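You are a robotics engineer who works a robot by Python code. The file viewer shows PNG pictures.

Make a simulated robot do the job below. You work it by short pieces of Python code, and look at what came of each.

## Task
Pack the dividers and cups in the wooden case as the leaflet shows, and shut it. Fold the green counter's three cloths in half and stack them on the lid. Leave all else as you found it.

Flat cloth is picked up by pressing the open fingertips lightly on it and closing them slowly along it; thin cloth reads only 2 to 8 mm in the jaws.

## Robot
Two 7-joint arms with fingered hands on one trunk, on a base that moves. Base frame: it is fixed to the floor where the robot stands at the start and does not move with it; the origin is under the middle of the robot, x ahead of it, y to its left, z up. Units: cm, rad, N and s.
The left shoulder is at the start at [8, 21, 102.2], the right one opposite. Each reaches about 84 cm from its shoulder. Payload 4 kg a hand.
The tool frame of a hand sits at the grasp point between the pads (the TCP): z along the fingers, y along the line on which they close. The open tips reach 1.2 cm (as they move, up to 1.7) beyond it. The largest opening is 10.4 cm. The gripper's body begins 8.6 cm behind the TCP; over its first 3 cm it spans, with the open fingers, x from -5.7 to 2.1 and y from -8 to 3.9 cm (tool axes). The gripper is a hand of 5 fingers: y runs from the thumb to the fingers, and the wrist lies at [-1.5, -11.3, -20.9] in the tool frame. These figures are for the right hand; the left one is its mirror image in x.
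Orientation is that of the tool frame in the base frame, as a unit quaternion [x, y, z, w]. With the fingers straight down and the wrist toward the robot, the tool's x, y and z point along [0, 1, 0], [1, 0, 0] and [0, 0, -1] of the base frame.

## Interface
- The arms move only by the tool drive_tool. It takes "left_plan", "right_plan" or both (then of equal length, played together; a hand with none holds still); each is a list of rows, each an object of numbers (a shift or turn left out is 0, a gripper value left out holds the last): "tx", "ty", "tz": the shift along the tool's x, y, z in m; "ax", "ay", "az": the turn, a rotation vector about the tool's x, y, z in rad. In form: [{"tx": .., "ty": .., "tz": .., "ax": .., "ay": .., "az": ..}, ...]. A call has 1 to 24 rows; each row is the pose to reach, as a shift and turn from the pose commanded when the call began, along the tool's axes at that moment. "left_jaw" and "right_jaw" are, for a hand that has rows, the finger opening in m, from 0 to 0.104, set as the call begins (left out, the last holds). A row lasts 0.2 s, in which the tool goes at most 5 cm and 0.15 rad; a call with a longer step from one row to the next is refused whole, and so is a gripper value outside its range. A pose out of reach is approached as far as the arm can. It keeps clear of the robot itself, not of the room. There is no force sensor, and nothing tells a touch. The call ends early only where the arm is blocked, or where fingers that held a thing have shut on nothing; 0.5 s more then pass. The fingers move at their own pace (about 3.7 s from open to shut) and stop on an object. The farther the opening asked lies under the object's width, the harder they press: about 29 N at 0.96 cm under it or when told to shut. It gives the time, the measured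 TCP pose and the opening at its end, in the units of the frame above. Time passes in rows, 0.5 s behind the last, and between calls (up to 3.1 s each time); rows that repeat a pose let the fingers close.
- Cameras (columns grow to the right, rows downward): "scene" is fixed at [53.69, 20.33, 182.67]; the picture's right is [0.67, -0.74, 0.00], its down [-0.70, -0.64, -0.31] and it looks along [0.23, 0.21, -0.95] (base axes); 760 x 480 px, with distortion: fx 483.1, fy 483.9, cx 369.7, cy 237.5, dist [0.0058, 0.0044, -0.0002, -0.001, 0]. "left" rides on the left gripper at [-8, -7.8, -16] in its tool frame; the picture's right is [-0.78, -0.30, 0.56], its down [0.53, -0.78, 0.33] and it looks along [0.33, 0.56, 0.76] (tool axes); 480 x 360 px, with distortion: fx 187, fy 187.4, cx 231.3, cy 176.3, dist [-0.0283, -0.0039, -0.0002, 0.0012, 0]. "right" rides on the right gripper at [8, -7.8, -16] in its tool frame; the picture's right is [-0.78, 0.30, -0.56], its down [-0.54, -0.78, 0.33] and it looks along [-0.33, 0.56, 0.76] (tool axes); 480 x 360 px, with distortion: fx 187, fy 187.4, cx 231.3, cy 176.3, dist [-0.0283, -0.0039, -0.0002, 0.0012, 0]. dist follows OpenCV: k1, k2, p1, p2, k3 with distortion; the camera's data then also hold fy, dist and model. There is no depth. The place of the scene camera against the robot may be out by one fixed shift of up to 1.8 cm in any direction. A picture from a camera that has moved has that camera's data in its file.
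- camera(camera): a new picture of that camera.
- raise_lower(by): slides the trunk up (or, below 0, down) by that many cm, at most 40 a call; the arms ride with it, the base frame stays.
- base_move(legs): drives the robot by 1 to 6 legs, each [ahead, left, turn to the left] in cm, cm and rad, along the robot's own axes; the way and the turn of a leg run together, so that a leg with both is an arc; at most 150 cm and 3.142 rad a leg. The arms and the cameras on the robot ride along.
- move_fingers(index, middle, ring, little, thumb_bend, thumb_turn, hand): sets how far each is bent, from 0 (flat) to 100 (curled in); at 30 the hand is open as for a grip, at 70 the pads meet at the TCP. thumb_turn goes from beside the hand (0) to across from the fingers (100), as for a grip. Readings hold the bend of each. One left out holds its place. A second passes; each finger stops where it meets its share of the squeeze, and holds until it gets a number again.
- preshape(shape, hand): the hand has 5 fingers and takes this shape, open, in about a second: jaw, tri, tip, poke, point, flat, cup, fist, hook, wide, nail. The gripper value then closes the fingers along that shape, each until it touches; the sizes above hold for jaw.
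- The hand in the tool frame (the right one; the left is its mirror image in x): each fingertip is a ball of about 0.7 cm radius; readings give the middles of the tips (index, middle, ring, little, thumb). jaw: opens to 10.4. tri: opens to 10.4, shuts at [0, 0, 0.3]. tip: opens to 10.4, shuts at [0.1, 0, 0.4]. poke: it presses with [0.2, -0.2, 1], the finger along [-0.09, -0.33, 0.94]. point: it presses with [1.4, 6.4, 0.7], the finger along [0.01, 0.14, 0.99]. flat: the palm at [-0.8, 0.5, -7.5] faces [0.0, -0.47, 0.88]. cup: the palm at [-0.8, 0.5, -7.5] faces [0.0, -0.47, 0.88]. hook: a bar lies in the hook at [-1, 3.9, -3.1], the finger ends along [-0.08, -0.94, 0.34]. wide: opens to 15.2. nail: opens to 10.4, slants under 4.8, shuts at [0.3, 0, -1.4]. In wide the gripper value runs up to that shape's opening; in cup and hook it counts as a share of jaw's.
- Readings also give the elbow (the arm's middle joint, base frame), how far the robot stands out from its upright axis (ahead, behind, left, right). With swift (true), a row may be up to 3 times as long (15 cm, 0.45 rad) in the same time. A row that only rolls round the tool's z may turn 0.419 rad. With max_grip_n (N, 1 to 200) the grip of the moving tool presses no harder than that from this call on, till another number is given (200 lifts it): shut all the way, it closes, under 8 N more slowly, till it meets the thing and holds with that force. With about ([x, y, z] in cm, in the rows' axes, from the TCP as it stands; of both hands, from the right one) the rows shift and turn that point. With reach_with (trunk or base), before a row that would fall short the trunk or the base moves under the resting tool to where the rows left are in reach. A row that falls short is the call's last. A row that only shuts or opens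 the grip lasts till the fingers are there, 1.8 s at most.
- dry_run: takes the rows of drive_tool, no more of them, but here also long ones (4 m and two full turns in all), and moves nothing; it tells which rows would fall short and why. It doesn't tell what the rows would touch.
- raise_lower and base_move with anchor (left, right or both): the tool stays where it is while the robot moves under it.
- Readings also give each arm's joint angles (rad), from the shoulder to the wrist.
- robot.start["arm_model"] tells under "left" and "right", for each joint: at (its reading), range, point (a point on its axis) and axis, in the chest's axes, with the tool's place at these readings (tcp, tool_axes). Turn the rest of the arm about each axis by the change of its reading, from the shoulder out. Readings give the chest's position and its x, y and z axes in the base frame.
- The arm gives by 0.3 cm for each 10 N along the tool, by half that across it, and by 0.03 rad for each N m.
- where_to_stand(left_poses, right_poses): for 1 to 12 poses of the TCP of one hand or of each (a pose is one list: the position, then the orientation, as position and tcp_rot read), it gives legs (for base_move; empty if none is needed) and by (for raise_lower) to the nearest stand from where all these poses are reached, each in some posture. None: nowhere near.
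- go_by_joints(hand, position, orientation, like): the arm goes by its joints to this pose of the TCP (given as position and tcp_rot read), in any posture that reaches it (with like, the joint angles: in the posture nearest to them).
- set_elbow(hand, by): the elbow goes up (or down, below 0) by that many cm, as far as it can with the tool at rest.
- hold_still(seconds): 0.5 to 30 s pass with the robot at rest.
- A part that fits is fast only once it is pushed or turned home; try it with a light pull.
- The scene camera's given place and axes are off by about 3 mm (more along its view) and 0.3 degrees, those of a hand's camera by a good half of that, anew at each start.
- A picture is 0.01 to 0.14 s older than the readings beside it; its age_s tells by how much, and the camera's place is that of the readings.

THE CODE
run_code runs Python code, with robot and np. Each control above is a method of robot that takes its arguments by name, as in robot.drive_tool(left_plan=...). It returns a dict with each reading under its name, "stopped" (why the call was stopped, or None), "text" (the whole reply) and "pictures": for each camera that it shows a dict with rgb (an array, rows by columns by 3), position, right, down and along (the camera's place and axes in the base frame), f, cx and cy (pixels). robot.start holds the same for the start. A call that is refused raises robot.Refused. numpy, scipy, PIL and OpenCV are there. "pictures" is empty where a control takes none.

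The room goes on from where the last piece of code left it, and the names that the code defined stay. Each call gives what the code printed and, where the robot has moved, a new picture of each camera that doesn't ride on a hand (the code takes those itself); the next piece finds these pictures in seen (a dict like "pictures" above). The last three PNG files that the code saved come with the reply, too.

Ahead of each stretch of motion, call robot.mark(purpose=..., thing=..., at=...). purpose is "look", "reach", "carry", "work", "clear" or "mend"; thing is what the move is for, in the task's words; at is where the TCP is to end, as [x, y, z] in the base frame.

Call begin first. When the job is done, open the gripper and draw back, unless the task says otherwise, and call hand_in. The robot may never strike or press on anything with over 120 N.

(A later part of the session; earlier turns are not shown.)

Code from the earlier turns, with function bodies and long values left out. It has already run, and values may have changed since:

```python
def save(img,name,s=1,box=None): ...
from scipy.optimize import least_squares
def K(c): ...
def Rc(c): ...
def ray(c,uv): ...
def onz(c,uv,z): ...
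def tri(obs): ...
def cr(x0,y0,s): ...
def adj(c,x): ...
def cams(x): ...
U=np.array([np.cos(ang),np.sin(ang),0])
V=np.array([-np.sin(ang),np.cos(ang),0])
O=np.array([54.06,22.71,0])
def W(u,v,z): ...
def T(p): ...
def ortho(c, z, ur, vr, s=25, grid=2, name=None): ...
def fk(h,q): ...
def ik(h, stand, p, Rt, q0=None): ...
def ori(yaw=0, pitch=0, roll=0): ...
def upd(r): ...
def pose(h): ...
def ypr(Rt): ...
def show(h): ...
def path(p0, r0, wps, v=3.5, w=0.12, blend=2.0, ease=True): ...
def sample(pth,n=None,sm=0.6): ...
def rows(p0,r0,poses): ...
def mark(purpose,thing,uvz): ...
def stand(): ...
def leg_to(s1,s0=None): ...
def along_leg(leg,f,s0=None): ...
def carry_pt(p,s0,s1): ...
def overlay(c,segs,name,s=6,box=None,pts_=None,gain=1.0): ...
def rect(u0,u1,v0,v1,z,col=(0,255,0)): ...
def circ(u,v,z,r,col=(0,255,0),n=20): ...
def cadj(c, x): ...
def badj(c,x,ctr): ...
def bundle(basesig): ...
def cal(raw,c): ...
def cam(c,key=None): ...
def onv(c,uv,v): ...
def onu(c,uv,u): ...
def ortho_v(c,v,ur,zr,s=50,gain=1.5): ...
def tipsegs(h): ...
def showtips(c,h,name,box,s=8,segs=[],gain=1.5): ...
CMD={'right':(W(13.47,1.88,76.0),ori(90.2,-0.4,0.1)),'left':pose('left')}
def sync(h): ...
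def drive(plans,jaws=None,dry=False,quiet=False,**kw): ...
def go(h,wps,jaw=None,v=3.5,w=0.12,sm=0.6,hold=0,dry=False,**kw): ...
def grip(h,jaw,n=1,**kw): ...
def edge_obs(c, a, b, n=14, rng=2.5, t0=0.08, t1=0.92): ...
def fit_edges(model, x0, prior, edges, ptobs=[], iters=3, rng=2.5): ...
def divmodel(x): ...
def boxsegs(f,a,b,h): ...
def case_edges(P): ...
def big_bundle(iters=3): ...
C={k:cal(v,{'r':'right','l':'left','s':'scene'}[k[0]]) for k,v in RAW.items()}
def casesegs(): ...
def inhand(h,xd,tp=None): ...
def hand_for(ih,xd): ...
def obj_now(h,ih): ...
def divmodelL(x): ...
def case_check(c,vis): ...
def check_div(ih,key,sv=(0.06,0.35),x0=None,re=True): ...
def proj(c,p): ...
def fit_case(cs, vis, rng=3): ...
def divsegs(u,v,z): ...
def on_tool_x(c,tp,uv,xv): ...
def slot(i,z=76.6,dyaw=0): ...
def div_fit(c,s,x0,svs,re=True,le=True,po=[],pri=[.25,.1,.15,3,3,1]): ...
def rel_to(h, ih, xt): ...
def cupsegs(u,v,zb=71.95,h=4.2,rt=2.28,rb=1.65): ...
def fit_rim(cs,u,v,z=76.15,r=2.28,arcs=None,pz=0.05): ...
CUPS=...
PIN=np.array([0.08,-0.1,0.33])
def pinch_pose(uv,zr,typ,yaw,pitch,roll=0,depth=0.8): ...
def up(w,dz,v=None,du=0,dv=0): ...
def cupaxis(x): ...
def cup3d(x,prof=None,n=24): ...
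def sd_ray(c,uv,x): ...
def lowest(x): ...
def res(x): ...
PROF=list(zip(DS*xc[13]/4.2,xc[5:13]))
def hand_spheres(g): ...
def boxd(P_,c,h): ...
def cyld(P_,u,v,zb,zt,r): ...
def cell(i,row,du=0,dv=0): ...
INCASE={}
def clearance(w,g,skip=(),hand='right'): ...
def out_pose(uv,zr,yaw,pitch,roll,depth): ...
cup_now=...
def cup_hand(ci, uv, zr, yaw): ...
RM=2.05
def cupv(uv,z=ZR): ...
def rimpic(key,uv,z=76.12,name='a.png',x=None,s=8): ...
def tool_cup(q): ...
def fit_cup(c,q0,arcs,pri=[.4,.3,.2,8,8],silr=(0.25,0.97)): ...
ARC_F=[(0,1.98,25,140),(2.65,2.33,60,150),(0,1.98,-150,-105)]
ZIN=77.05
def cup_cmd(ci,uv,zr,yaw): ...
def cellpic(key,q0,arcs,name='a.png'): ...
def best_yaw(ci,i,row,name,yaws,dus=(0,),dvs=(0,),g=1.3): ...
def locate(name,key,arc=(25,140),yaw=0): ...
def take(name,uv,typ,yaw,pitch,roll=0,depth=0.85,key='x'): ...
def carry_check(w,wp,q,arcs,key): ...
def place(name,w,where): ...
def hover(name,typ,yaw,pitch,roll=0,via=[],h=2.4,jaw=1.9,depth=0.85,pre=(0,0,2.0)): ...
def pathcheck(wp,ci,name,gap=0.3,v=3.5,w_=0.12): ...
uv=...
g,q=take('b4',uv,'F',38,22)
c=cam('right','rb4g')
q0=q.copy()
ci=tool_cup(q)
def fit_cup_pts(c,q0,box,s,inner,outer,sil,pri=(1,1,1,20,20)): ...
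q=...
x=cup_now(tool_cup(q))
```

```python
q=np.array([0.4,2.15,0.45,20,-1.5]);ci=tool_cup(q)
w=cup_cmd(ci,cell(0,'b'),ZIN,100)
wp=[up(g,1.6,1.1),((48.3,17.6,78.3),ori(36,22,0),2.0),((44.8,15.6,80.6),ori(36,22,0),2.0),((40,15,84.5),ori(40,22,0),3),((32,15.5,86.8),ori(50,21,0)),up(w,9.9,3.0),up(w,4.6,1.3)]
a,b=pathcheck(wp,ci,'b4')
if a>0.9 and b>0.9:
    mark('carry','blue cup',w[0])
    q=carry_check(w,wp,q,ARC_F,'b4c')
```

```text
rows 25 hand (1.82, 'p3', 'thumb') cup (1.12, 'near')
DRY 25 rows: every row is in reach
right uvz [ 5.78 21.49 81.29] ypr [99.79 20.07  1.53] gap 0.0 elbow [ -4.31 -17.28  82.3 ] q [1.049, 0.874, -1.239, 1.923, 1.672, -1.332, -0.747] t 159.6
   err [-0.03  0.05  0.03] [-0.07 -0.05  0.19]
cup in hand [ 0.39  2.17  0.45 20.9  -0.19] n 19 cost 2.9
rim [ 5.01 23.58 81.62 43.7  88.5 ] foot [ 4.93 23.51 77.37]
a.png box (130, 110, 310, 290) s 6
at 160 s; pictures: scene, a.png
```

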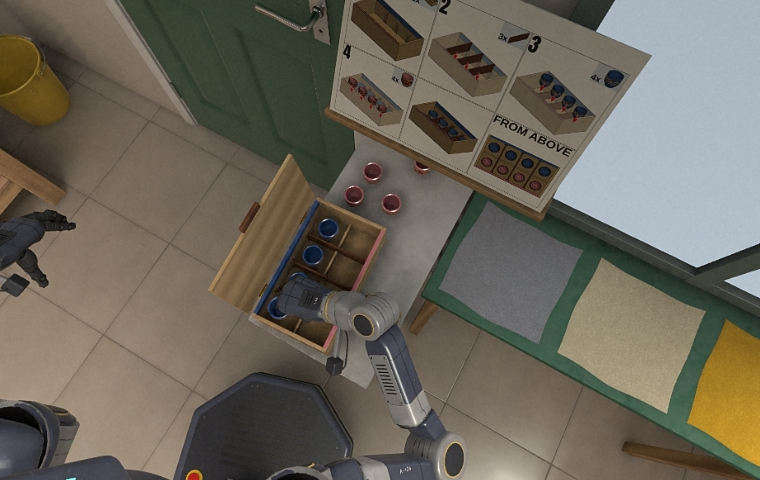

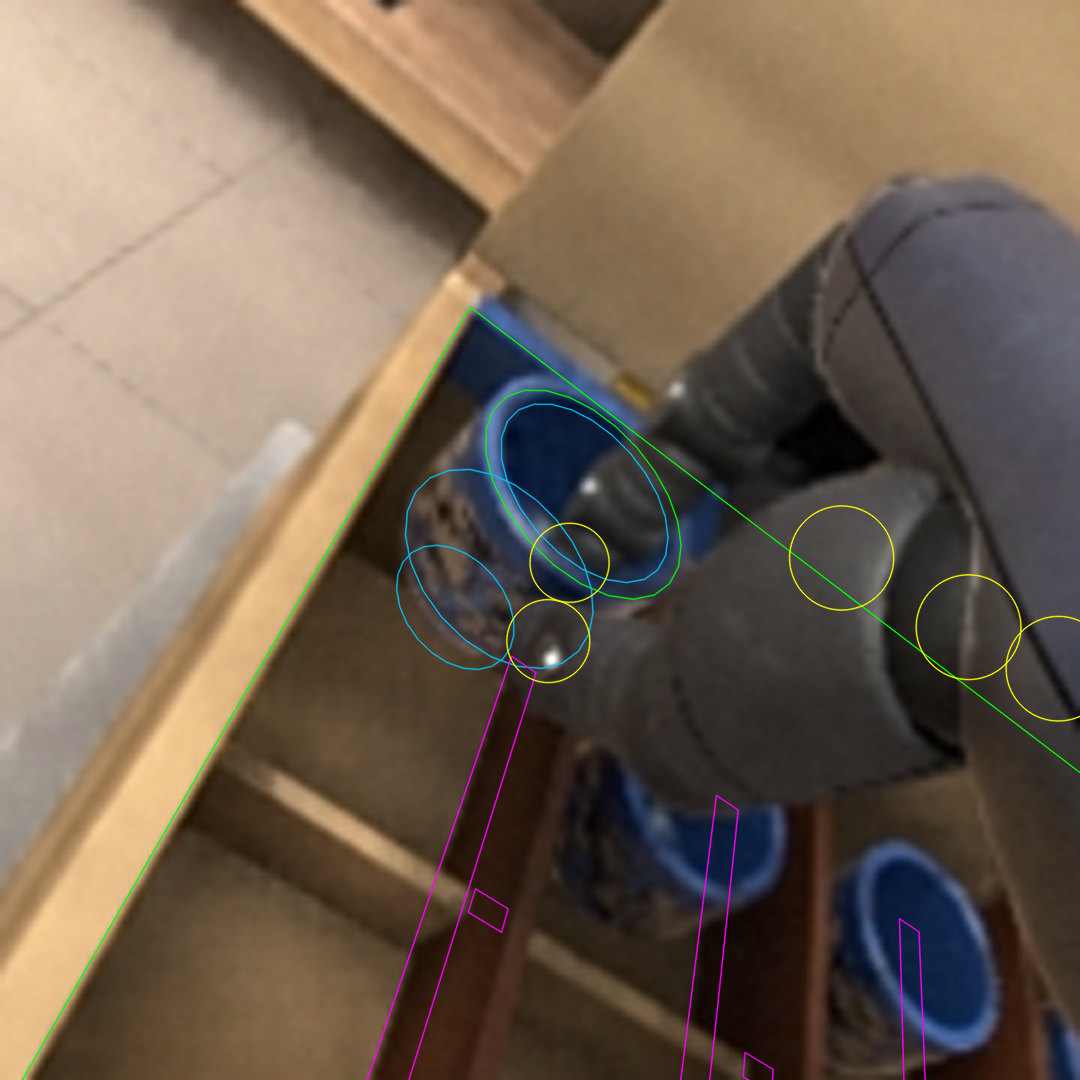

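```python
ok=place('b4',w,cell(0,'b'))
rimpic('b4p',cell(0,'b'),ZIN)
print(RM,PIN)
```

```text
right uvz [ 5.77 21.45 76.71] ypr [99.79 20.07  1.53] gap 0.0 elbow [ -7.01 -16.94  80.3 ] q [1.121, 0.768, -1.353, 1.881, 1.6, -1.307, -0.874] t 161.3
   err [-0.04  0.01  0.05] [-0.07 -0.05  0.19]
right uvz [ 5.76 21.46 76.74] ypr [99.93 20.04  1.39] gap 1.55 elbow [ -7.01 -16.94  80.3 ] q [1.121, 0.768, -1.353, 1.881, 1.6, -1.309, -0.874] t 162.8
   err [-0.05  0.01  0.08] [-0.04 -0.14  0.06]
a.png box (165, 150, 285, 270) s 8
2.05 [ 0.08 -0.1   0.33]
at 163 s; pictures: scene, a.png
```

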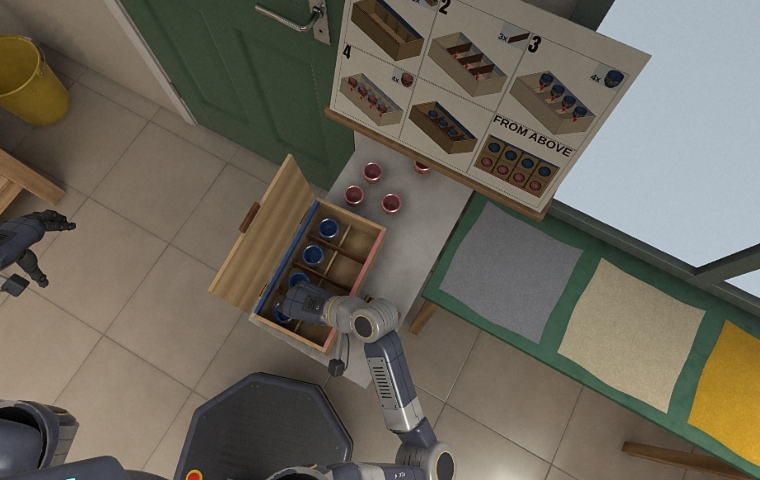

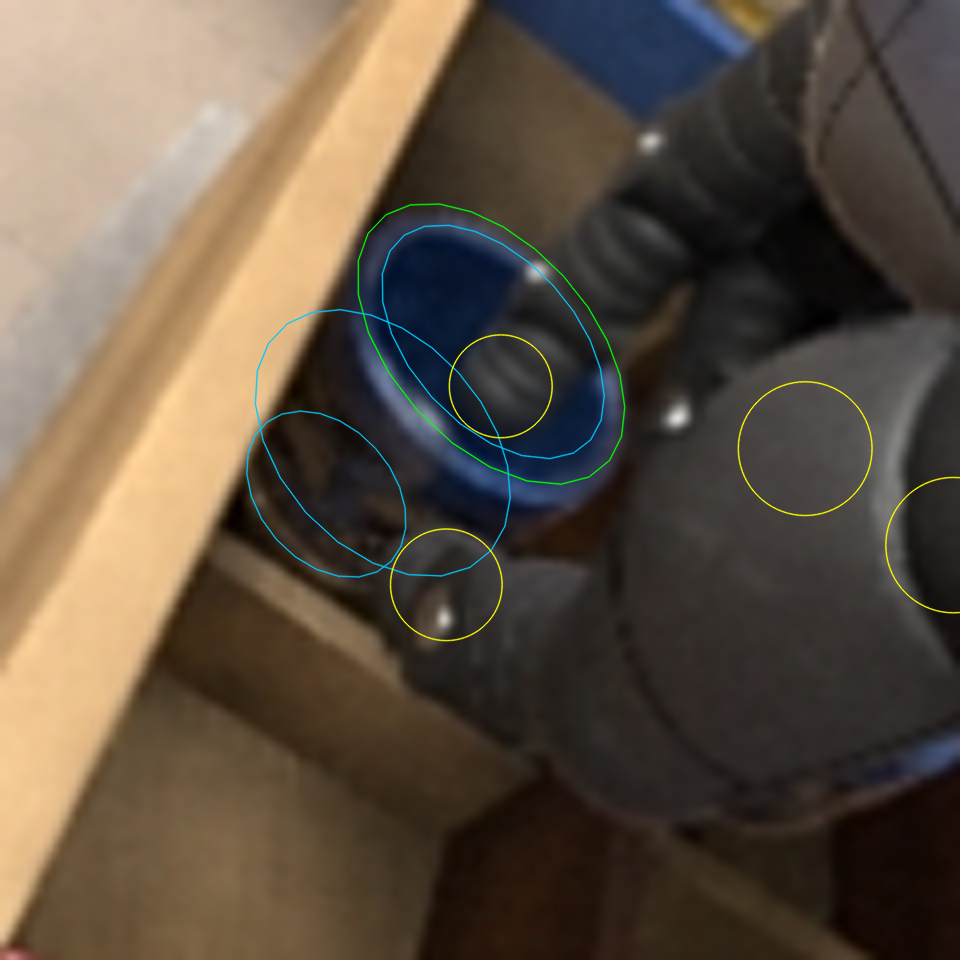

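```python
def own_clear(typ,pitch,roll,gap=1.45,depth=0.85):
    g=pinch_pose((0,0),76.15,typ,0,pitch,roll,depth);P_,R_,N=hand_spheres(gap)
    Pw=W(*g[0])+g[1].apply(P_);Pt=np.c_[(Pw-O)@U,(Pw-O)@V,Pw[:,2]]
    rr=np.hypot(Pt[:,0],Pt[:,1]);d=np.hypot(np.maximum(abs(rr-2.12)-0.16,0),np.maximum(Pt[:,2]-76.13,0))-R_
    return {n:round(float(min(d[i] for i in range(len(N)) if N[i]==n)),2) for n in ('thumb','index','mid')}
for pitch in (-10,-5,0,5):
    print(pitch,[ (roll,own_clear('T',pitch,roll)) for roll in (0,-20,-35)])
STAND=(-33.2,17.3,0.30,102.2)
def placeopts(i,typ,pitch,roll,yaws,dus=(-.4,0,.4),dvs=(-.5,0,.5)):
    out=[]
    for yw in yaws:
        for du in dus:
            for dv in dvs:
                g_=pinch_pose(cell(i,'p',du,dv),ZIN+0.02,typ,yw,pitch,roll,0.85);cl=clearance(g_,1.5)
                out.append((round(cl[0][0]-0.2*np.hypot(du,dv),2),yw,du,dv,cl[0],cl[1]))
    return sorted(out,reverse=True)[0]
for i in range(4):
    for roll in (0,-15,-30):
        print(i,roll,placeopts(i,'T',-5,roll,range(40,131,10)))
```

```text
-10 [(0, {'thumb': 0.63, 'index': 0.55, 'mid': 1.82}), (-20, {'thumb': 0.63, 'index': 0.55, 'mid': 1.88}), (-35, {'thumb': 0.53, 'index': 0.55, 'mid': 1.78})]
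-5 [(0, {'thumb': 0.65, 'index': 0.57, 'mid': 1.8}), (-20, {'thumb': 0.65, 'index': 0.57, 'mid': 1.87}), (-35, {'thumb': 0.41, 'index': 0.57, 'mid': 1.76})]
0 [(0, {'thumb': 0.66, 'index': 0.57, 'mid': 1.79}), (-20, {'thumb': 0.66, 'index': 0.58, 'mid': 1.87}), (-35, {'thumb': 0.22, 'index': 0.58, 'mid': 1.74})]
5 [(0, {'thumb': 0.66, 'index': 0.57, 'mid': 1.78}), (-20, {'thumb': 0.45, 'index': 0.57, 'mid': 1.88}), (-35, {'thumb': 0.02, 'index': 0.57, 'mid': 1.73})]
0 0 (np.float64(0.52), 70, 0, -0.5, (0.62, 'ridge', 'index'), (0.77, 'div0', 'index'))
0 -15 (np.float64(0.48), 70, 0.4, -0.5, (0.61, 'div0', 'index'), (0.63, 'ridge', 'index'))
0 -30 (np.float64(-0.62), 50, 0.4, 0, (-0.54, 'div0', 'index'), (-0.42, 'near', 'thumb'))
1 0 (np.float64(0.55), 120, 0.4, -0.5, (0.68, 'div0', 'index'), (0.68, 'ridge', 'index'))
1 -15 (np.float64(0.53), 70, 0, -0.5, (0.63, 'ridge', 'index'), (0.92, 'b3', 'index'))
1 -30 (np.float64(0.6), 60, -0.4, -0.5, (0.73, 'b3', 'index'), (0.77, 'ridge', 'index'))
2 0 (np.float64(0.55), 120, 0.4, -0.5, (0.68, 'ridge', 'index'), (0.69, 'div1', 'index'))
2 -15 (np.float64(0.53), 70, 0, -0.5, (0.63, 'ridge', 'index'), (0.92, 'b2', 'index'))
2 -30 (np.float64(0.59), 60, -0.4, -0.5, (0.72, 'b2', 'index'), (0.77, 'ridge', 'index'))
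3 0 (np.float64(0.28), 120, 0, 0, (0.28, 'far', 'little'), (0.37, 'ridge', 'index'))
3 -15 (np.float64(0.42), 110, 0, -0.5, (0.52, 'ridge', 'index'), (0.74, 'pink', 'thumb'))
3 -30 (np.float64(0.35), 100, 0, -0.5, (0.45, 'ridge', 'index'), (0.49, 'pink', 'thumb'))
at 163 s; pictures: none, as the robot has not moved
```

```python
def pickopts(name,typ,pitch,roll,yaws,gone=()):
    out=[]
    for yw in yaws:
        g_=pinch_pose(CUPS[name],76.15,typ,yw,pitch,roll,0.85)
        cl=min(clearance(g_,1.5,(name,)+gone)[0],clearance(up(g_,2.6),1.5,(name,)+gone)[0])
        e=ik('right',STAND,W(*g_[0]),g_[1])
        out.append((yw,cl,round(float(e[0]),2),round(float(e[3]),2),round(float(e[1][3]),2)))
    return out
for name,gone in (('p1',()),('p2',()),('p3',('p1','p2')),('p4',('p1','p2','p3'))):
    for roll in (0,-15,-30):
        print(name,roll,pickopts(name,'T',-4,roll,(0,20,40,60,80),gone))
```

```text
p1 0 [(0, (-0.77, 'lid', 'camb'), 0.0, 0.75, 0.81), (20, (0.0, 'lid', 'camb'), 0.0, 0.79, 0.82), (40, (1.98, 'ledge', 'wristb'), 0.0, 0.71, 0.75), (60, (-0.4, 'ledge', 'wristb'), 0.0, 0.56, 0.59), (80, (-3.08, 'ledge', 'wristb'), 0.0, 0.27, 0.31)]
p1 -15 [(0, (-0.44, 'lid', 'wristb'), 0.0, 0.57, 0.6), (20, (-1.18, 'lid', 'cam'), 0.0, 0.75, 0.78), (40, (-0.87, 'lid', 'camb'), 0.0, 0.84, 0.87), (60, (1.93, 'far', 'thumb'), 0.0, 0.84, 0.87), (80, (2.06, 'far', 'thumb'), 0.0, 0.76, 0.79)]
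p1 -30 [(0, (-5.46, 'lid', 'wristb'), 0.0, 0.22, 0.25), (20, (-2.99, 'lid', 'wristb'), 0.0, 0.66, 0.7), (40, (-1.21, 'lid', 'cam'), 0.0, 0.82, 0.94), (60, (0.19, 'far', 'thumb'), 0.0, 0.96, 1.06), (80, (0.13, 'far', 'thumb'), 0.0, 0.99, 1.08)]
p2 0 [(0, (2.33, 'ledge', 'wristb'), 0.0, 0.79, 0.87), (20, (1.33, 'ledge', 'wristb'), 0.0, 0.81, 0.84), (40, (-0.47, 'ledge', 'wristb'), 0.0, 0.7, 0.74), (60, (-2.85, 'ledge', 'wristb'), 0.0, 0.51, 0.55), (80, (-5.26, 'ledge', 'wristb'), 0.01, 0.17, 0.21)]
p2 -15 [(0, (2.37, 'ledge', 'wristb'), 0.0, 0.68, 0.74), (20, (2.44, 'p3', 'index'), 0.0, 0.81, 0.87), (40, (1.55, 'p3', 'index'), 0.0, 0.89, 0.92), (60, (1.64, 'p3', 'index'), 0.0, 0.85, 0.89), (80, (-0.04, 'ledge', 'wristb'), 0.0, 0.74, 0.77)]
p2 -30 [(0, (1.15, 'lid', 'camb'), 0.0, 0.51, 0.54), (20, (0.38, 'lid', 'camb'), 0.0, 0.72, 0.86), (40, (1.2, 'p3', 'index'), 0.0, 0.87, 1.04), (60, (1.68, 'far', 'thumb'), 0.0, 0.98, 1.11), (80, (1.07, 'p1', 'index'), 0.0, 1.01, 1.09)]
p3 0 [(0, (-2.71, 'ledge', 'wristb'), 0.1, 0.0, 0.03), (20, (-3.72, 'ledge', 'wristb'), 0.16, 0.0, 0.03), (40, (-5.26, 'ledge', 'wristb'), 1.05, 0.0, 0.03), (60, (-5.26, 'ledge', 'wristb'), 2.6, 0.0, 0.03), (80, (-5.26, 'ledge', 'wristb'), 4.55, 0.0, 0.03)]
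p3 -15 [(0, (-2.67, 'ledge', 'wristb'), 1.91, 0.0, 0.03), (20, (-1.77, 'ledge', 'wristb'), 0.28, 0.0, 0.03), (40, (-1.9, 'ledge', 'wristb'), 0.01, 0.18, 0.21), (60, (-3.04, 'ledge', 'wristb'), 0.01, 0.15, 0.19), (80, (-4.88, 'ledge', 'wristb'), 0.61, 0.0, 0.03)]
p3 -30 [(0, (-1.65, 'ledge', 'wristb'), 3.93, 0.0, 0.03), (20, (-0.52, 'lid', 'wristb'), 0.82, 0.0, 0.03), (40, (-2.3, 'lid', 'camb'), 0.0, 0.39, 0.42), (60, (1.89, 'ledge', 'wristb'), 0.0, 0.57, 0.6), (80, (0.53, 'ledge', 'wristb'), 0.0, 0.57, 0.6)]
p4 0 [(0, (-5.26, 'ledge', 'wristb'), 4.38, 0.0, 0.03), (20, (-5.26, 'ledge', 'wristb'), 4.82, 0.0, 0.03), (40, (-5.26, 'ledge', 'wristb'), 5.99, 0.0, 0.03), (60, (-5.26, 'ledge', 'wristb'), 7.69, 0.0, 0.03), (80, (-5.26, 'ledge', 'wristb'), 9.68, 0.0, 0.03)]
p4 -15 [(0, (-4.94, 'ledge', 'wristb'), 5.38, 0.0, 0.03), (20, (-4.94, 'ledge', 'wristb'), 4.14, 0.0, 0.03), (40, (-4.94, 'ledge', 'wristb'), 3.74, 0.0, 0.03), (60, (-4.94, 'ledge', 'wristb'), 4.26, 0.0, 0.03), (80, (-4.94, 'ledge', 'wristb'), 5.6, 0.0, 0.03)]
p4 -30 [(0, (-3.2, 'ledge', 'wristb'), 6.65, 0.0, 0.03), (20, (-3.2, 'ledge', 'wristb'), 3.86, 0.0, 0.03), (40, (-3.2, 'ledge', 'wristb'), 1.84, 0.0, 0.03), (60, (-3.2, 'ledge', 'wristb'), 1.05, 0.0, 0.03), (80, (-3.2, 'ledge', 'wristb'), 1.7, 0.0, 0.03)]
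at 163 s; pictures: none, as the robot has not moved
```

```python
import time
t0=time.time()
_hs=hand_spheres;_cache={}
def hand_spheres(g):
    k=round(g,2)
    if k not in _cache:_cache[k]=_hs(g)
    return _cache[k]
res=[]
for i in (1,2,3):
  for pitch in (8,16,22):
    for roll in (-30,-15,0,15,30):
        b=placeopts(i,'F',pitch,roll,range(-60,61,15),dus=(0.5,),dvs=(-.6,0,.6));res.append((b[0],i,pitch,roll,b[1:]))
for r_ in sorted(res,reverse=True)[:14]:print(r_)
print(time.time()-t0)
```

```text
(np.float64(0.03), 1, 8, 30, (-60, 0.5, 0.6, (0.19, 'div0', 'thumb'), (0.19, 'ridge', 'thumb')))
(np.float64(-0.07), 3, 8, 30, (-60, 0.5, 0.6, (0.09, 'lid', 'wristb'), (0.19, 'ridge', 'thumb')))
(np.float64(-0.07), 2, 8, 30, (-60, 0.5, 0.6, (0.09, 'lid', 'wristb'), (0.19, 'div1', 'thumb')))
(np.float64(-0.2), 3, 8, 15, (-45, 0.5, 0, (-0.1, 'div2', 'thumb'), (-0.03, 'pink', 'little')))
(np.float64(-0.25), 2, 8, 15, (-45, 0.5, 0, (-0.15, 'div1', 'thumb'), (-0.03, 'pink', 'little')))
(np.float64(-0.26), 1, 8, 15, (-45, 0.5, 0, (-0.16, 'div0', 'thumb'), (-0.03, 'pink', 'little')))
(np.float64(-0.33), 1, 16, 30, (-60, 0.5, -0.6, (-0.17, 'div0', 'thumb'), (0.03, 'pink', 'little')))
(np.float64(-0.45), 3, 8, -15, (45, 0.5, 0.6, (-0.29, 'div2', 'thumb'), (0.0, 'pink', 'thumb')))
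(np.float64(-0.48), 2, 8, -15, (45, 0.5, 0.6, (-0.32, 'div1', 'thumb'), (0.0, 'pink', 'thumb')))
(np.float64(-0.48), 1, 8, -15, (45, 0.5, 0.6, (-0.32, 'div0', 'thumb'), (0.0, 'pink', 'thumb')))
(np.float64(-0.57), 3, 8, -30, (45, 0.5, 0, (-0.47, 'div2', 'thumb'), (-0.08, 'rib2', 'thumb')))
(np.float64(-0.59), 2, 8, -30, (45, 0.5, 0, (-0.49, 'div1', 'thumb'), (-0.08, 'rib1', 'thumb')))
(np.float64(-0.59), 1, 8, -30, (45, 0.5, 0, (-0.49, 'div0', 'thumb'), (-0.08, 'rib0', 'thumb')))
(np.float64(-0.73), 3, 8, 0, (30, 0.5, 0, (-0.63, 'div2', 'thumb'), (-0.46, 'pink', 'ring')))
0.7034645080566406
at 163 s; pictures: none, as the robot has not moved
```

```python
for roll in (-35,-42,-50,-58):
    for pitch in (-10,-4,2):
        oc=own_clear('T',pitch,roll)['thumb']
        pk=sorted(pickopts('p4','T',pitch,roll,(40,50,60,70,80),('p1','p2','p3')),key=lambda a:-(a[1][0]-3*a[2]))[0]
        pl=[placeopts(i,'T',pitch,roll,range(40,131,10),dus=(0,.4),dvs=(-.4,0,.4)) for i in (2,3)]
        print(roll,pitch,'own',oc,'pick',pk,'\n     place',[(p[1:5]) for p in pl])
```

```text
-35 -10 own 0.53 pick (70, (-3.24, 'ledge', 'wristb'), 0.85, 0.0, 0.03) 
     place [(100, 0, -0.4, (0.3, 'ridge', 'index')), (100, 0, -0.4, (0.3, 'ridge', 'index'))]
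-35 -4 own 0.38 pick (60, (-2.31, 'ledge', 'wristb'), 0.06, 0.0, 0.03) 
     place [(60, 0, -0.4, (0.47, 'div2', 'index')), (90, 0, -0.4, (0.42, 'ridge', 'index'))]
-35 2 own 0.14 pick (50, (-0.92, 'ledge', 'wristb'), 0.0, 0.2, 0.24) 
     place [(70, 0, -0.4, (0.62, 'b2', 'index')), (70, 0, -0.4, (0.62, 'b1', 'index'))]
-42 -10 own 0.33 pick (70, (-1.6, 'ledge', 'wristb'), 0.01, 0.2, 0.23) 
     place [(90, 0, -0.4, (0.29, 'ridge', 'index')), (90, 0, -0.4, (0.29, 'ridge', 'index'))]
-42 -4 own 0.14 pick (60, (-0.37, 'ledge', 'wristb'), 0.0, 0.29, 0.32) 
     place [(90, 0, -0.4, (0.42, 'ridge', 'index')), (90, 0, -0.4, (0.42, 'ridge', 'index'))]
-42 2 own -0.09 pick (50, (1.09, 'ledge', 'wristb'), 0.0, 0.35, 0.38) 
     place [(60, 0, 0, (0.36, 'near', 'camb')), (60, 0, -0.4, (0.6, 'b1', 'index'))]
-50 -10 own 0.1 pick (50, (0.77, 'ledge', 'wristb'), 0.01, 0.09, 0.12) 
     place [(100, 0.4, 0, (-0.02, 'div1', 'index')), (100, 0.4, 0, (0.01, 'div2', 'index'))]
-50 -4 own -0.13 pick (50, (1.04, 'far', 'camb'), 0.0, 0.31, 0.34) 
     place [(100, 0, 0.4, (-0.1, 'pink', 'thumb')), (50, 0, 0, (0.0, 'far', 'mid'))]
-50 2 own -0.37 pick (40, (1.06, 'wall', 'mid'), 0.0, 0.23, 0.27) 
     place [(70, 0, 0, (-0.47, 'near', 'camb')), (50, 0, 0, (0.18, 'far', 'index'))]
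-58 -10 own -0.17 pick (50, (0.79, 'far', 'camb'), 0.0, 0.25, 0.29) 
     place [(80, 0, -0.4, (-0.37, 'near', 'cam')), (80, 0, -0.4, (-0.21, 'b1', 'index'))]
-58 -4 own -0.41 pick (40, (1.09, 'wall', 'mid'), 0.02, 0.02, 0.06) 
     place [(90, 0, -0.4, (-0.51, 'pink', 'cam')), (80, 0, -0.4, (-0.11, 'pink', 'camb'))]
-58 2 own -0.64 pick (40, (1.24, 'wall', 'index'), 0.0, 0.24, 0.27) 
     place [(90, 0, 0, (-0.86, 'pink', 'thumb')), (80, 0, 0, (-0.16, 'b1', 'index'))]
at 163 s; pictures: none, as the robot has not moved
```

```python
bak=dict(INCASE)
for k,(i,pitch,roll) in enumerate([(0,-2,-12),(1,-2,-12),(2,-1,-30),(3,1,-42)]):
    print(i,placeopts(i,'T',pitch,roll,range(40,121,5),dus=(-.3,0,.3),dvs=(-.4,0)))
    INCASE['x%d'%i]=cell(i,'p',0,-0.4)
INCASE.clear();INCASE.update(bak)
for name,pitch,roll,gone in (('p2',-2,-12,()),('p1',-2,-12,('p2',)),('p3',-1,-30,('p1','p2')),('p4',1,-42,('p1','p2','p3'))):
    print(name,pickopts(name,'T',pitch,roll,(20,30,40,45,50,55,60,65,70),gone))
```

```text
0 (np.float64(0.52), 70, 0.3, -0.4, (0.62, 'ridge', 'index'), (0.7, 'near', 'thumb'))
1 (np.float64(0.61), 65, -0.3, -0.4, (0.71, 'ridge', 'index'), (0.9, 'div1', 'index'))
2 (np.float64(0.65), 65, 0, -0.4, (0.73, 'ridge', 'index'), (0.73, 'div2', 'index'))
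3 (np.float64(0.51), 55, -0.3, -0.4, (0.61, 'far', 'mid'), (0.66, 'b1', 'index'))
p2 [(20, (2.56, 'table', 'index'), 0.0, 0.84, 0.92), (30, (2.08, 'p3', 'index'), 0.0, 0.89, 0.93), (40, (1.7, 'p3', 'index'), 0.0, 0.9, 0.93), (45, (1.61, 'p3', 'index'), 0.0, 0.89, 0.92), (50, (1.58, 'p3', 'index'), 0.0, 0.87, 0.91), (55, (1.61, 'p3', 'index'), 0.0, 0.85, 0.89), (60, (1.42, 'ledge', 'wristb'), 0.0, 0.83, 0.86), (65, (0.88, 'ledge', 'wristb'), 0.0, 0.8, 0.83), (70, (0.31, 'ledge', 'wristb'), 0.0, 0.76, 0.8)]
p1 [(20, (-1.62, 'lid', 'camb'), 0.0, 0.8, 0.85), (30, (-1.81, 'lid', 'camb'), 0.0, 0.85, 0.88), (40, (0.12, 'lid', 'camb'), 0.0, 0.86, 0.9), (45, (1.15, 'lid', 'camb'), 0.0, 0.86, 0.9), (50, (2.04, 'far', 'thumb'), 0.0, 0.86, 0.89), (55, (2.05, 'far', 'thumb'), 0.0, 0.85, 0.88), (60, (2.07, 'far', 'thumb'), 0.0, 0.83, 0.87), (65, (2.11, 'far', 'thumb'), 0.0, 0.81, 0.84), (70, (2.17, 'far', 'thumb'), 0.0, 0.78, 0.82)]
p3 [(20, (-0.95, 'lid', 'wristb'), 0.05, 0.0, 0.03), (30, (-0.16, 'lid', 'camb'), 0.0, 0.33, 0.36), (40, (-2.06, 'lid', 'camb'), 0.0, 0.49, 0.52), (45, (-1.29, 'lid', 'camb'), 0.0, 0.54, 0.58), (50, (0.05, 'lid', 'camb'), 0.0, 0.58, 0.62), (55, (1.44, 'lid', 'camb'), 0.0, 0.61, 0.65), (60, (2.55, 'ledge', 'wristb'), 0.0, 0.63, 0.67), (65, (2.27, 'ledge', 'wristb'), 0.0, 0.64, 0.67), (70, (1.89, 'ledge', 'wristb'), 0.0, 0.64, 0.67)]
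p4 [(20, (-0.64, 'wall', 'mid'), 2.88, 0.0, 0.03), (30, (-0.0, 'wall', 'mid'), 1.12, 0.0, 0.03), (40, (0.62, 'ledge', 'wristb'), 0.01, 0.12, 0.15), (45, (0.75, 'ledge', 'wristb'), 0.0, 0.24, 0.28), (50, (0.82, 'ledge', 'wristb'), 0.0, 0.32, 0.36), (55, (0.84, 'ledge', 'wristb'), 0.0, 0.37, 0.41), (60, (0.76, 'far', 'camb'), 0.0, 0.4, 0.43), (65, (0.51, 'far', 'camb'), 0.0, 0.41, 0.44), (70, (0.38, 'far', 'camb'), 0.0, 0.4, 0.43)]
at 163 s; pictures: none, as the robot has not moved
```

```python
g=hover('p2','T',40,-2,-12,via=[up(w,2.5,1.1),up(w,7.8,2.5),((22,18,85.5),ori(62,8,-6)),((33,17,84),ori(44,0,-12))],jaw=1.55,pre=(-1.5,0,1.6))
if np.linalg.norm(T(CMD['right'][0])-up(g,2.4)[0])<0.1: uv=locate('p2','p2h',yaw=40)
```

```text
path clearance (0.83, 'p2', 'thumb') at grip [(1.55, 'p3', 'index'), (2.49, 'table', 'index'), (3.51, 'ledge', 'wristb')]
DRY 19 rows: every row is in reach
right uvz [40.49 16.44 78.09] ypr [ 39.94  -2.25 -12.23] gap 1.55 elbow [ 8.51 -8.43 94.9 ] q [0.506, 1.344, -1.241, 0.955, 1.009, -1.082, -0.054] t 167.3
   err [-0.06 -0.1   0.12] [ 0.26 -0.22  0.  ]
p2 (38.8, 15.05) -> [38.71 14.96 76.13  1.97]
a.png box (150, 130, 300, 280) s 6
at 167 s; pictures: scene, a.png
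```

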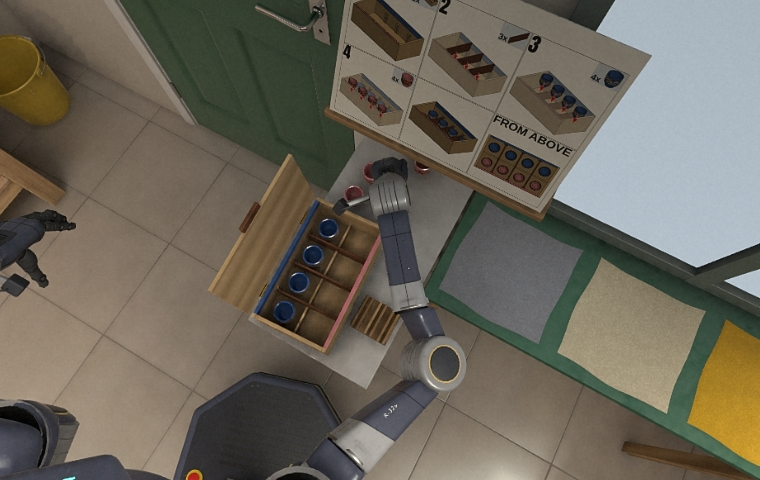

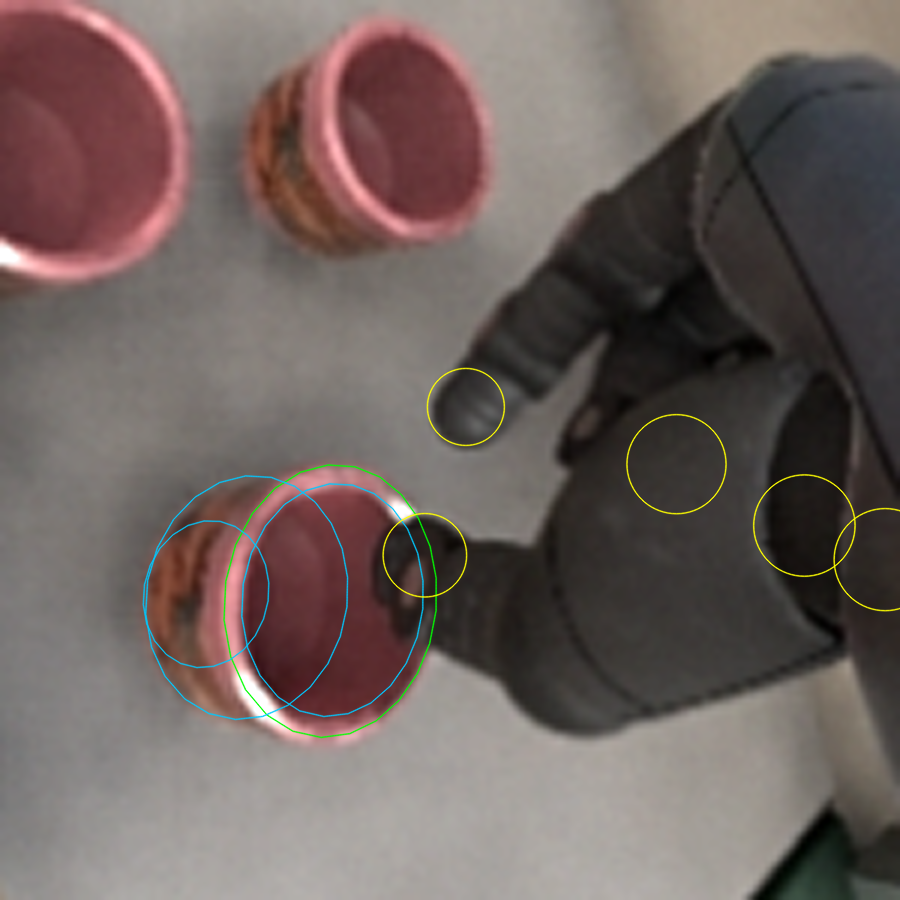

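```python
ARC_T=[(0,1.98,0,200),(0,2.28,120,215),(2.65,2.3,75,130)]
g,q=take('p2',uv,'T',40,-2,-12);q0=q.copy();print(q0)
c=cam('right','rp2g');C['rp2g']=c
q=fit_cup(c,q,ARC_T,pri=[.4,.2,.1,4,4]);ci=tool_cup(q);x=cup_now(ci);print(x)
showtips(c,'right','a.png',(150,160,290,300),7,cup3d(x,[(0,2.28),(0,1.95),PROF[4],PROF[-1]]),gain=1.5)
```

```text
right uvz [40.43 16.4  75.65] ypr [ 39.94  -2.25 -12.23] gap 1.55 elbow [ 8.12 -8.33 93.6 ] q [0.506, 1.297, -1.251, 0.946, 0.979, -1.042, -0.054] t 169.0
   err [-0.03 -0.04  0.08] [ 0.26 -0.22  0.  ]
right uvz [40.44 16.41 75.62] ypr [ 39.94  -2.25 -12.23] gap 0.0 elbow [ 8.12 -8.33 93.6 ] q [0.506, 1.297, -1.251, 0.946, 0.979, -1.04, -0.054] t 170.1
   err [-0.02 -0.04  0.05] [ 0.26 -0.22  0.  ]
[[0.12, 0.49, 0.39], [-0.86, -0.37, -4.97], [-2.57, -0.66, -5.84], [-3.6, -0.87, -6.39], [-0.02, -0.81, 0.31]]
[-0.08 -2.27 -0.41 -2.25 12.23]
cup in hand [-0.04 -2.26 -0.39 -5.65 18.58] n 19 cost 5.2
[ 38.7   15.    76.1  -78.43  82.81]
a.png box (150, 160, 290, 300) s 7
at 170 s; pictures: scene, a.png
```

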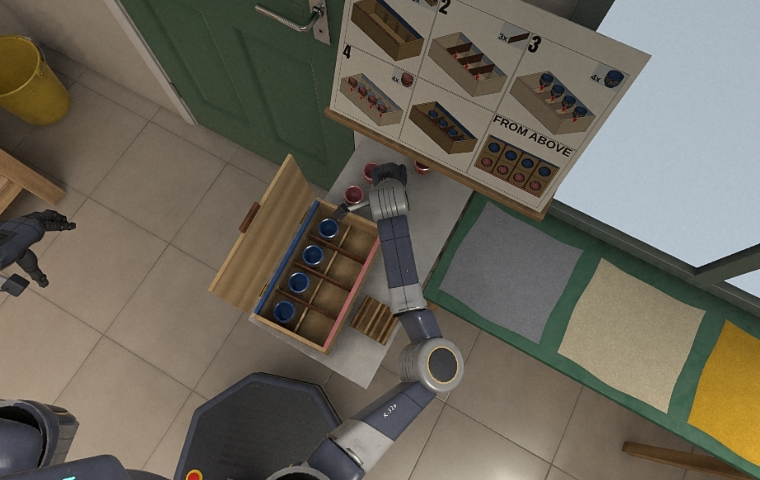

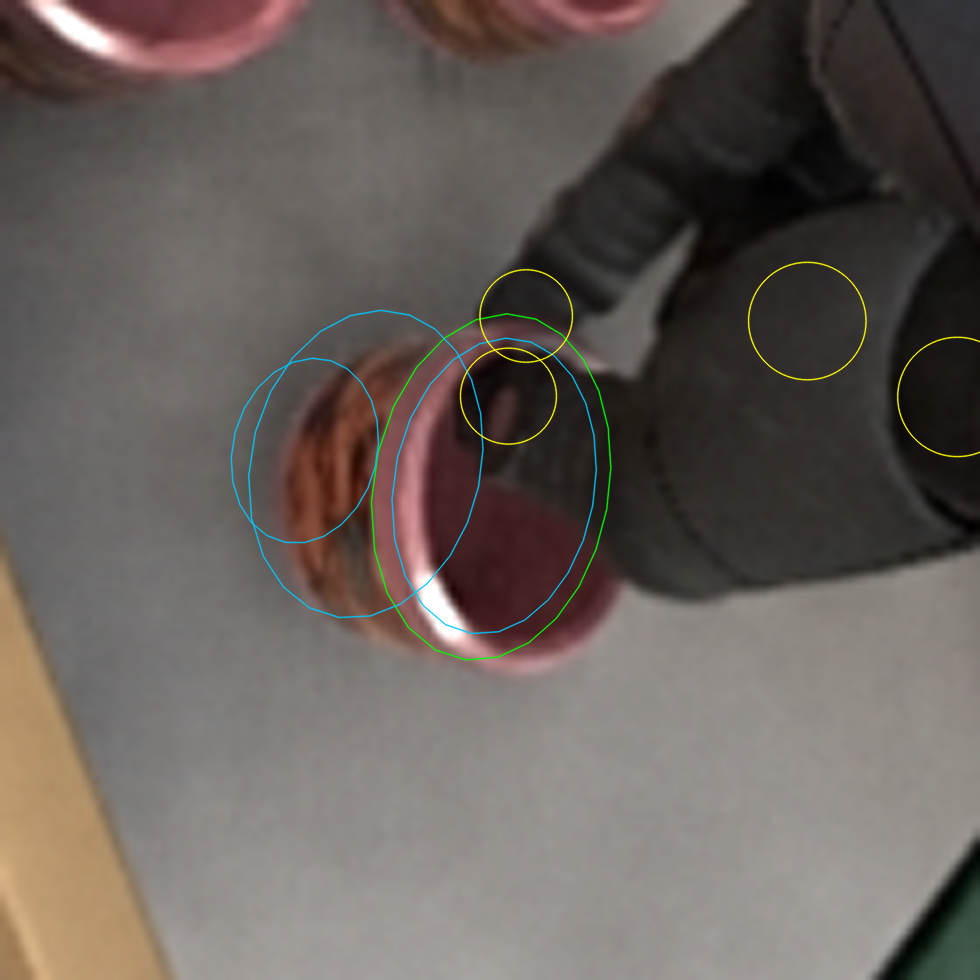

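```python
q=fit_cup_pts(c,q0,(150,160),7,[(425,490),(432,570),(470,632),(520,655),(575,635),(608,590),(440,410),(475,360)],[(505,320),(460,340),(520,677),(577,657),(617,605),(580,343),(610,375)],[(283,490),(298,420),(338,368),(400,338),(298,567),(343,622),(400,650)])
x=cup_now(tool_cup(q));print(x)
showtips(c,'right','a.png',(150,160,290,300),7,cup3d(x,[(0,2.28),(0,1.95),PROF[4],PROF[-1]]),gain=1.5)
```

```text
[-0.4  -2.28 -0.77 -3.27 11.08] 14.209871872968527 [ 1.1  0.5 -0.3 -1.  -0.5  0.4  0.1 -0.7 -0.7 -0.8 -0.4 -0.3  0.5  0.4  0.7  0.8 -0.1 -0.3  0.   0.3  0.6 -0.  -0.1 -0.  -0.1 -0.  -0. ]
[ 38.87  14.79  76.55 171.48  88.47]
a.png box (150, 160, 290, 300) s 7
at 170 s; pictures: a.png
```

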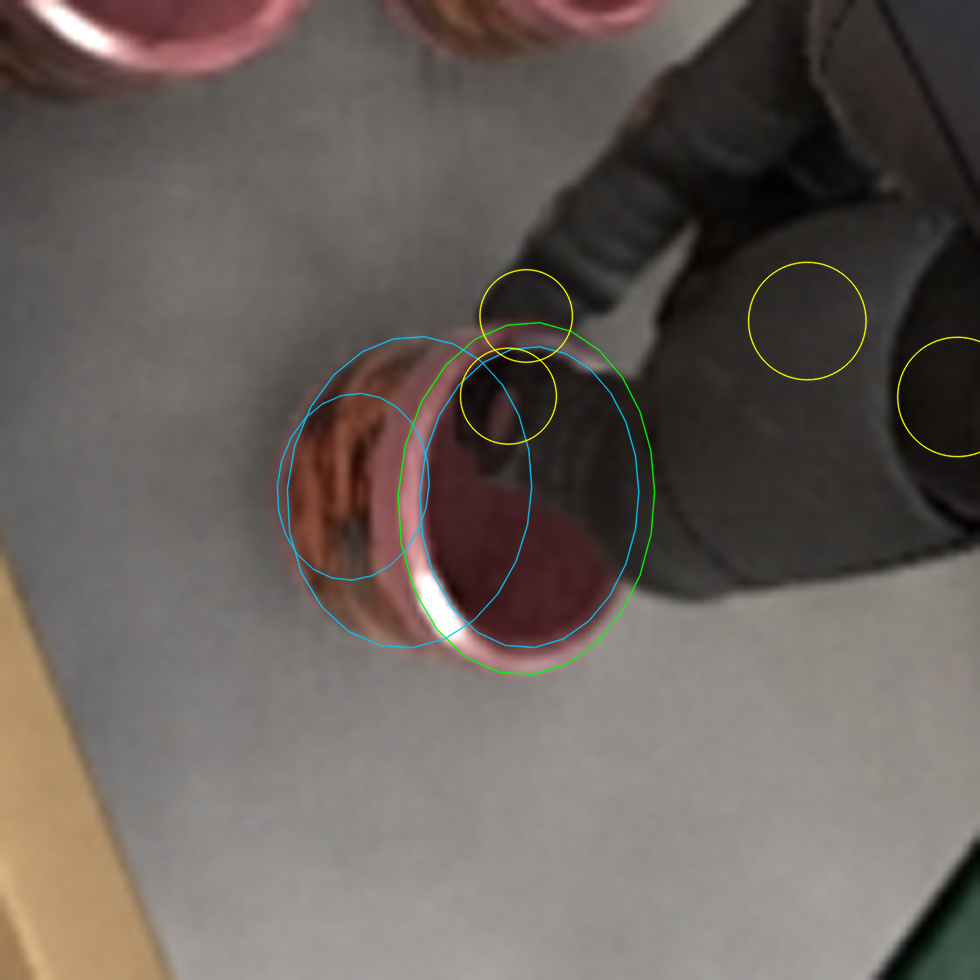

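```python
q=np.array([-0.36,-2.28,-0.62,-3,11.5]);ci=tool_cup(q)
yw,du,dv=best_yaw(ci,0,'p','p2',range(60,100,4),(0,.25),(-.35,0),g=1.5)
tgt=cell(0,'p',du,dv);w=cup_cmd(ci,tgt,ZIN,yw)
wp=[up(g,2,1.2),up(g,7,2.5,du=-2.5),((33,16.8,86.2),ori(50,-3,-11.5)),up(w,9.7,3.0),up(w,4.6,1.3)]
a,b=pathcheck(wp,ci,'p2')
def cellpic(key,q0,arcs,name='a.png'):
    global c
    c=cam('right','r'+key);C['r'+key]=c
    q=fit_cup(c,q0,arcs,pri=[.3,.1,.1,3,3]);x=cup_now(tool_cup(q));ax,_,_=cupaxis(x);print('rim',x,'foot',x[:3]-4.25*ax)
    sg=cup3d(x,[(0,2.28),(0,1.95),PROF[4],PROF[-1]])+casesegs()
    showtips(c,'right',name,(130,140,310,320),6,sg,gain=1.6);return q
ARC_T=[(0,1.96,30,215),(0,2.28,150,215),(2.65,2.28,60,140)]
if a>0.6 and b>0.8:
    mark('carry','pink cup',w[0])
    q1=carry_check(w,wp,q,ARC_T,'p2c');print(tgt)
```

```text
(np.float64(0.22247093416196717), 64, 0.25, -0.35) [(0.33, 'ridge', 'index'), (0.43, 'div0', 'index'), (0.44, 'near', 'thumb')]
code62:10: RuntimeWarning: invalid value encountered in arcsin
  p,r=tp or pose('right');ax=RT.inv().apply(r.apply(ci[1]));return np.r_[T(p+r.apply(ci[0])),np.degrees(np.arctan2(ax[1],ax[0])),np.degrees(np.arcsin(ax[2]))]
rows 20 hand (2.24, 'p3', 'index') cup (1.04, 'far')
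DRY 20 rows: every row is in reach
right uvz [ 6.49 17.43 80.8 ] ypr [ 64.06  -3.27 -11.44] gap 0.0 elbow [  1.96 -18.58  91.6 ] q [0.929, 1.218, -1.401, 2.279, 0.99, -1.454, 0.349] t 174.4
   err [-0.07  0.02  0.02] [ 0.25  0.05 -0.11]
cup in hand [-0.39 -2.18 -0.66  0.02 10.64] n 39 cost 8.1
rim [ 5.79 15.4  81.64 77.79 86.62] foot [ 5.74 15.15 77.4 ]
a.png box (130, 140, 310, 320) s 6
(np.float64(5.70128651434868), np.float64(15.19082810215913))
at 174 s; pictures: scene, a.png
```

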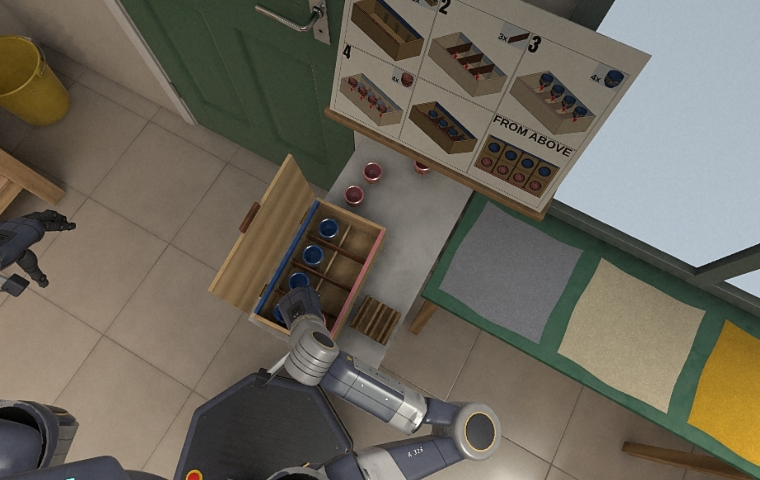

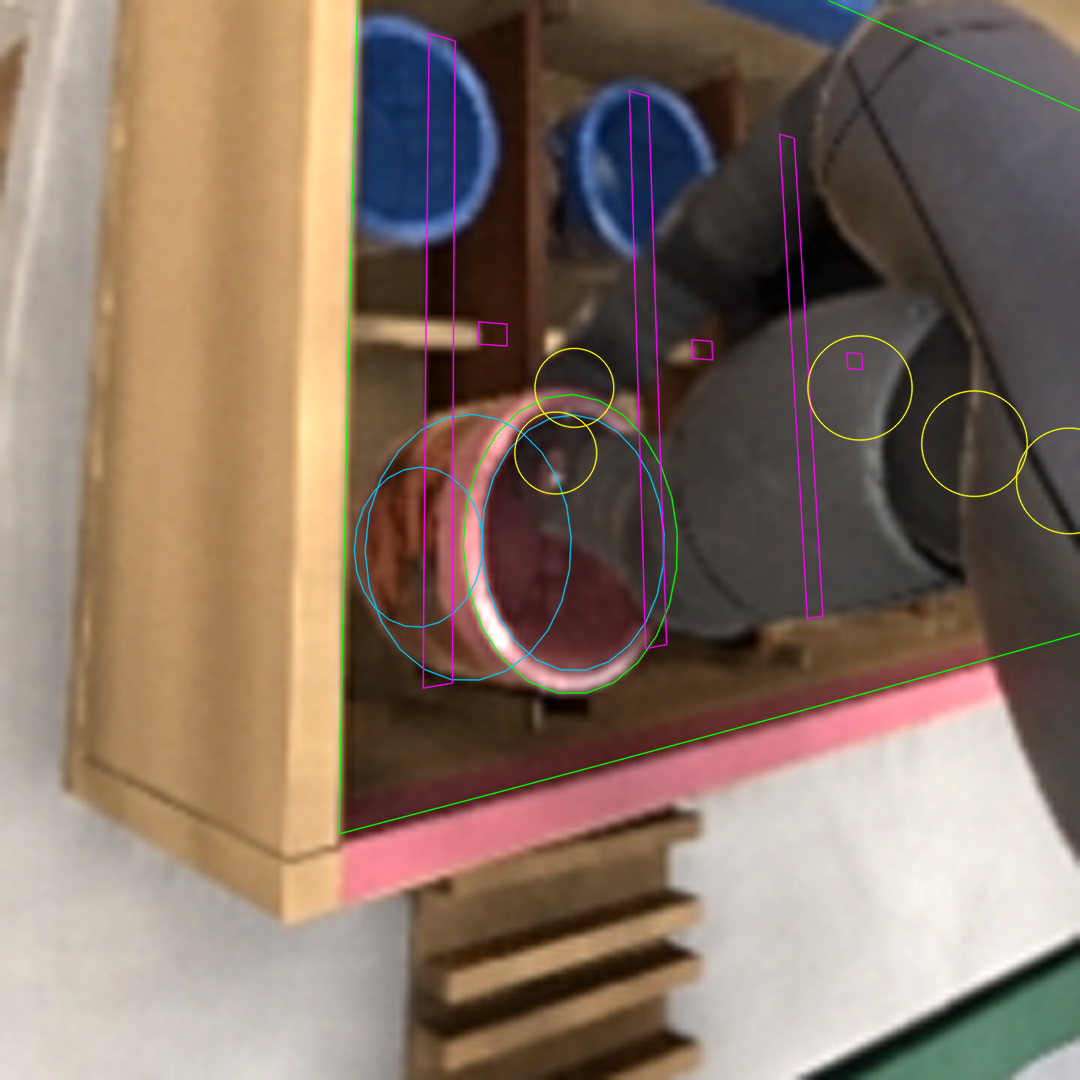

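```python
w=up(w,0.1,dv=-0.1)
ok=place('p2',w,tgt)
def rimpic(key,uv,z=76.12,name='a.png',x=None,s=6):
    C['r'+key]=c=cam('right','r'+key)
    showtips(c,'right',name,(140,150,300,310),s,cup3d(cupv(uv,z) if x is None else x,[(0,2.28),(0,1.9),PROF[4],PROF[-1]])+casesegs(),gain=1.6)
rimpic('p2p',tgt,ZIN)
```

```text
right uvz [ 6.53 17.33 76.35] ypr [ 64.06  -3.25 -11.56] gap 0.0 elbow [ -0.41 -19.45  88.9 ] q [1.004, 1.108, -1.59, 2.264, 0.813, -1.353, 0.309] t 176.0
   err [-0.03  0.03  0.07] [ 0.24 -0.06 -0.11]
right uvz [ 6.53 17.32 76.34] ypr [ 64.06  -3.25 -11.56] gap 1.47 elbow [ -0.41 -19.45  88.9 ] q [1.004, 1.108, -1.59, 2.262, 0.813, -1.353, 0.309] t 177.5
   err [-0.04  0.02  0.06] [ 0.24 -0.06 -0.11]
a.png box (140, 150, 300, 310) s 6
at 178 s; pictures: scene, a.png
```

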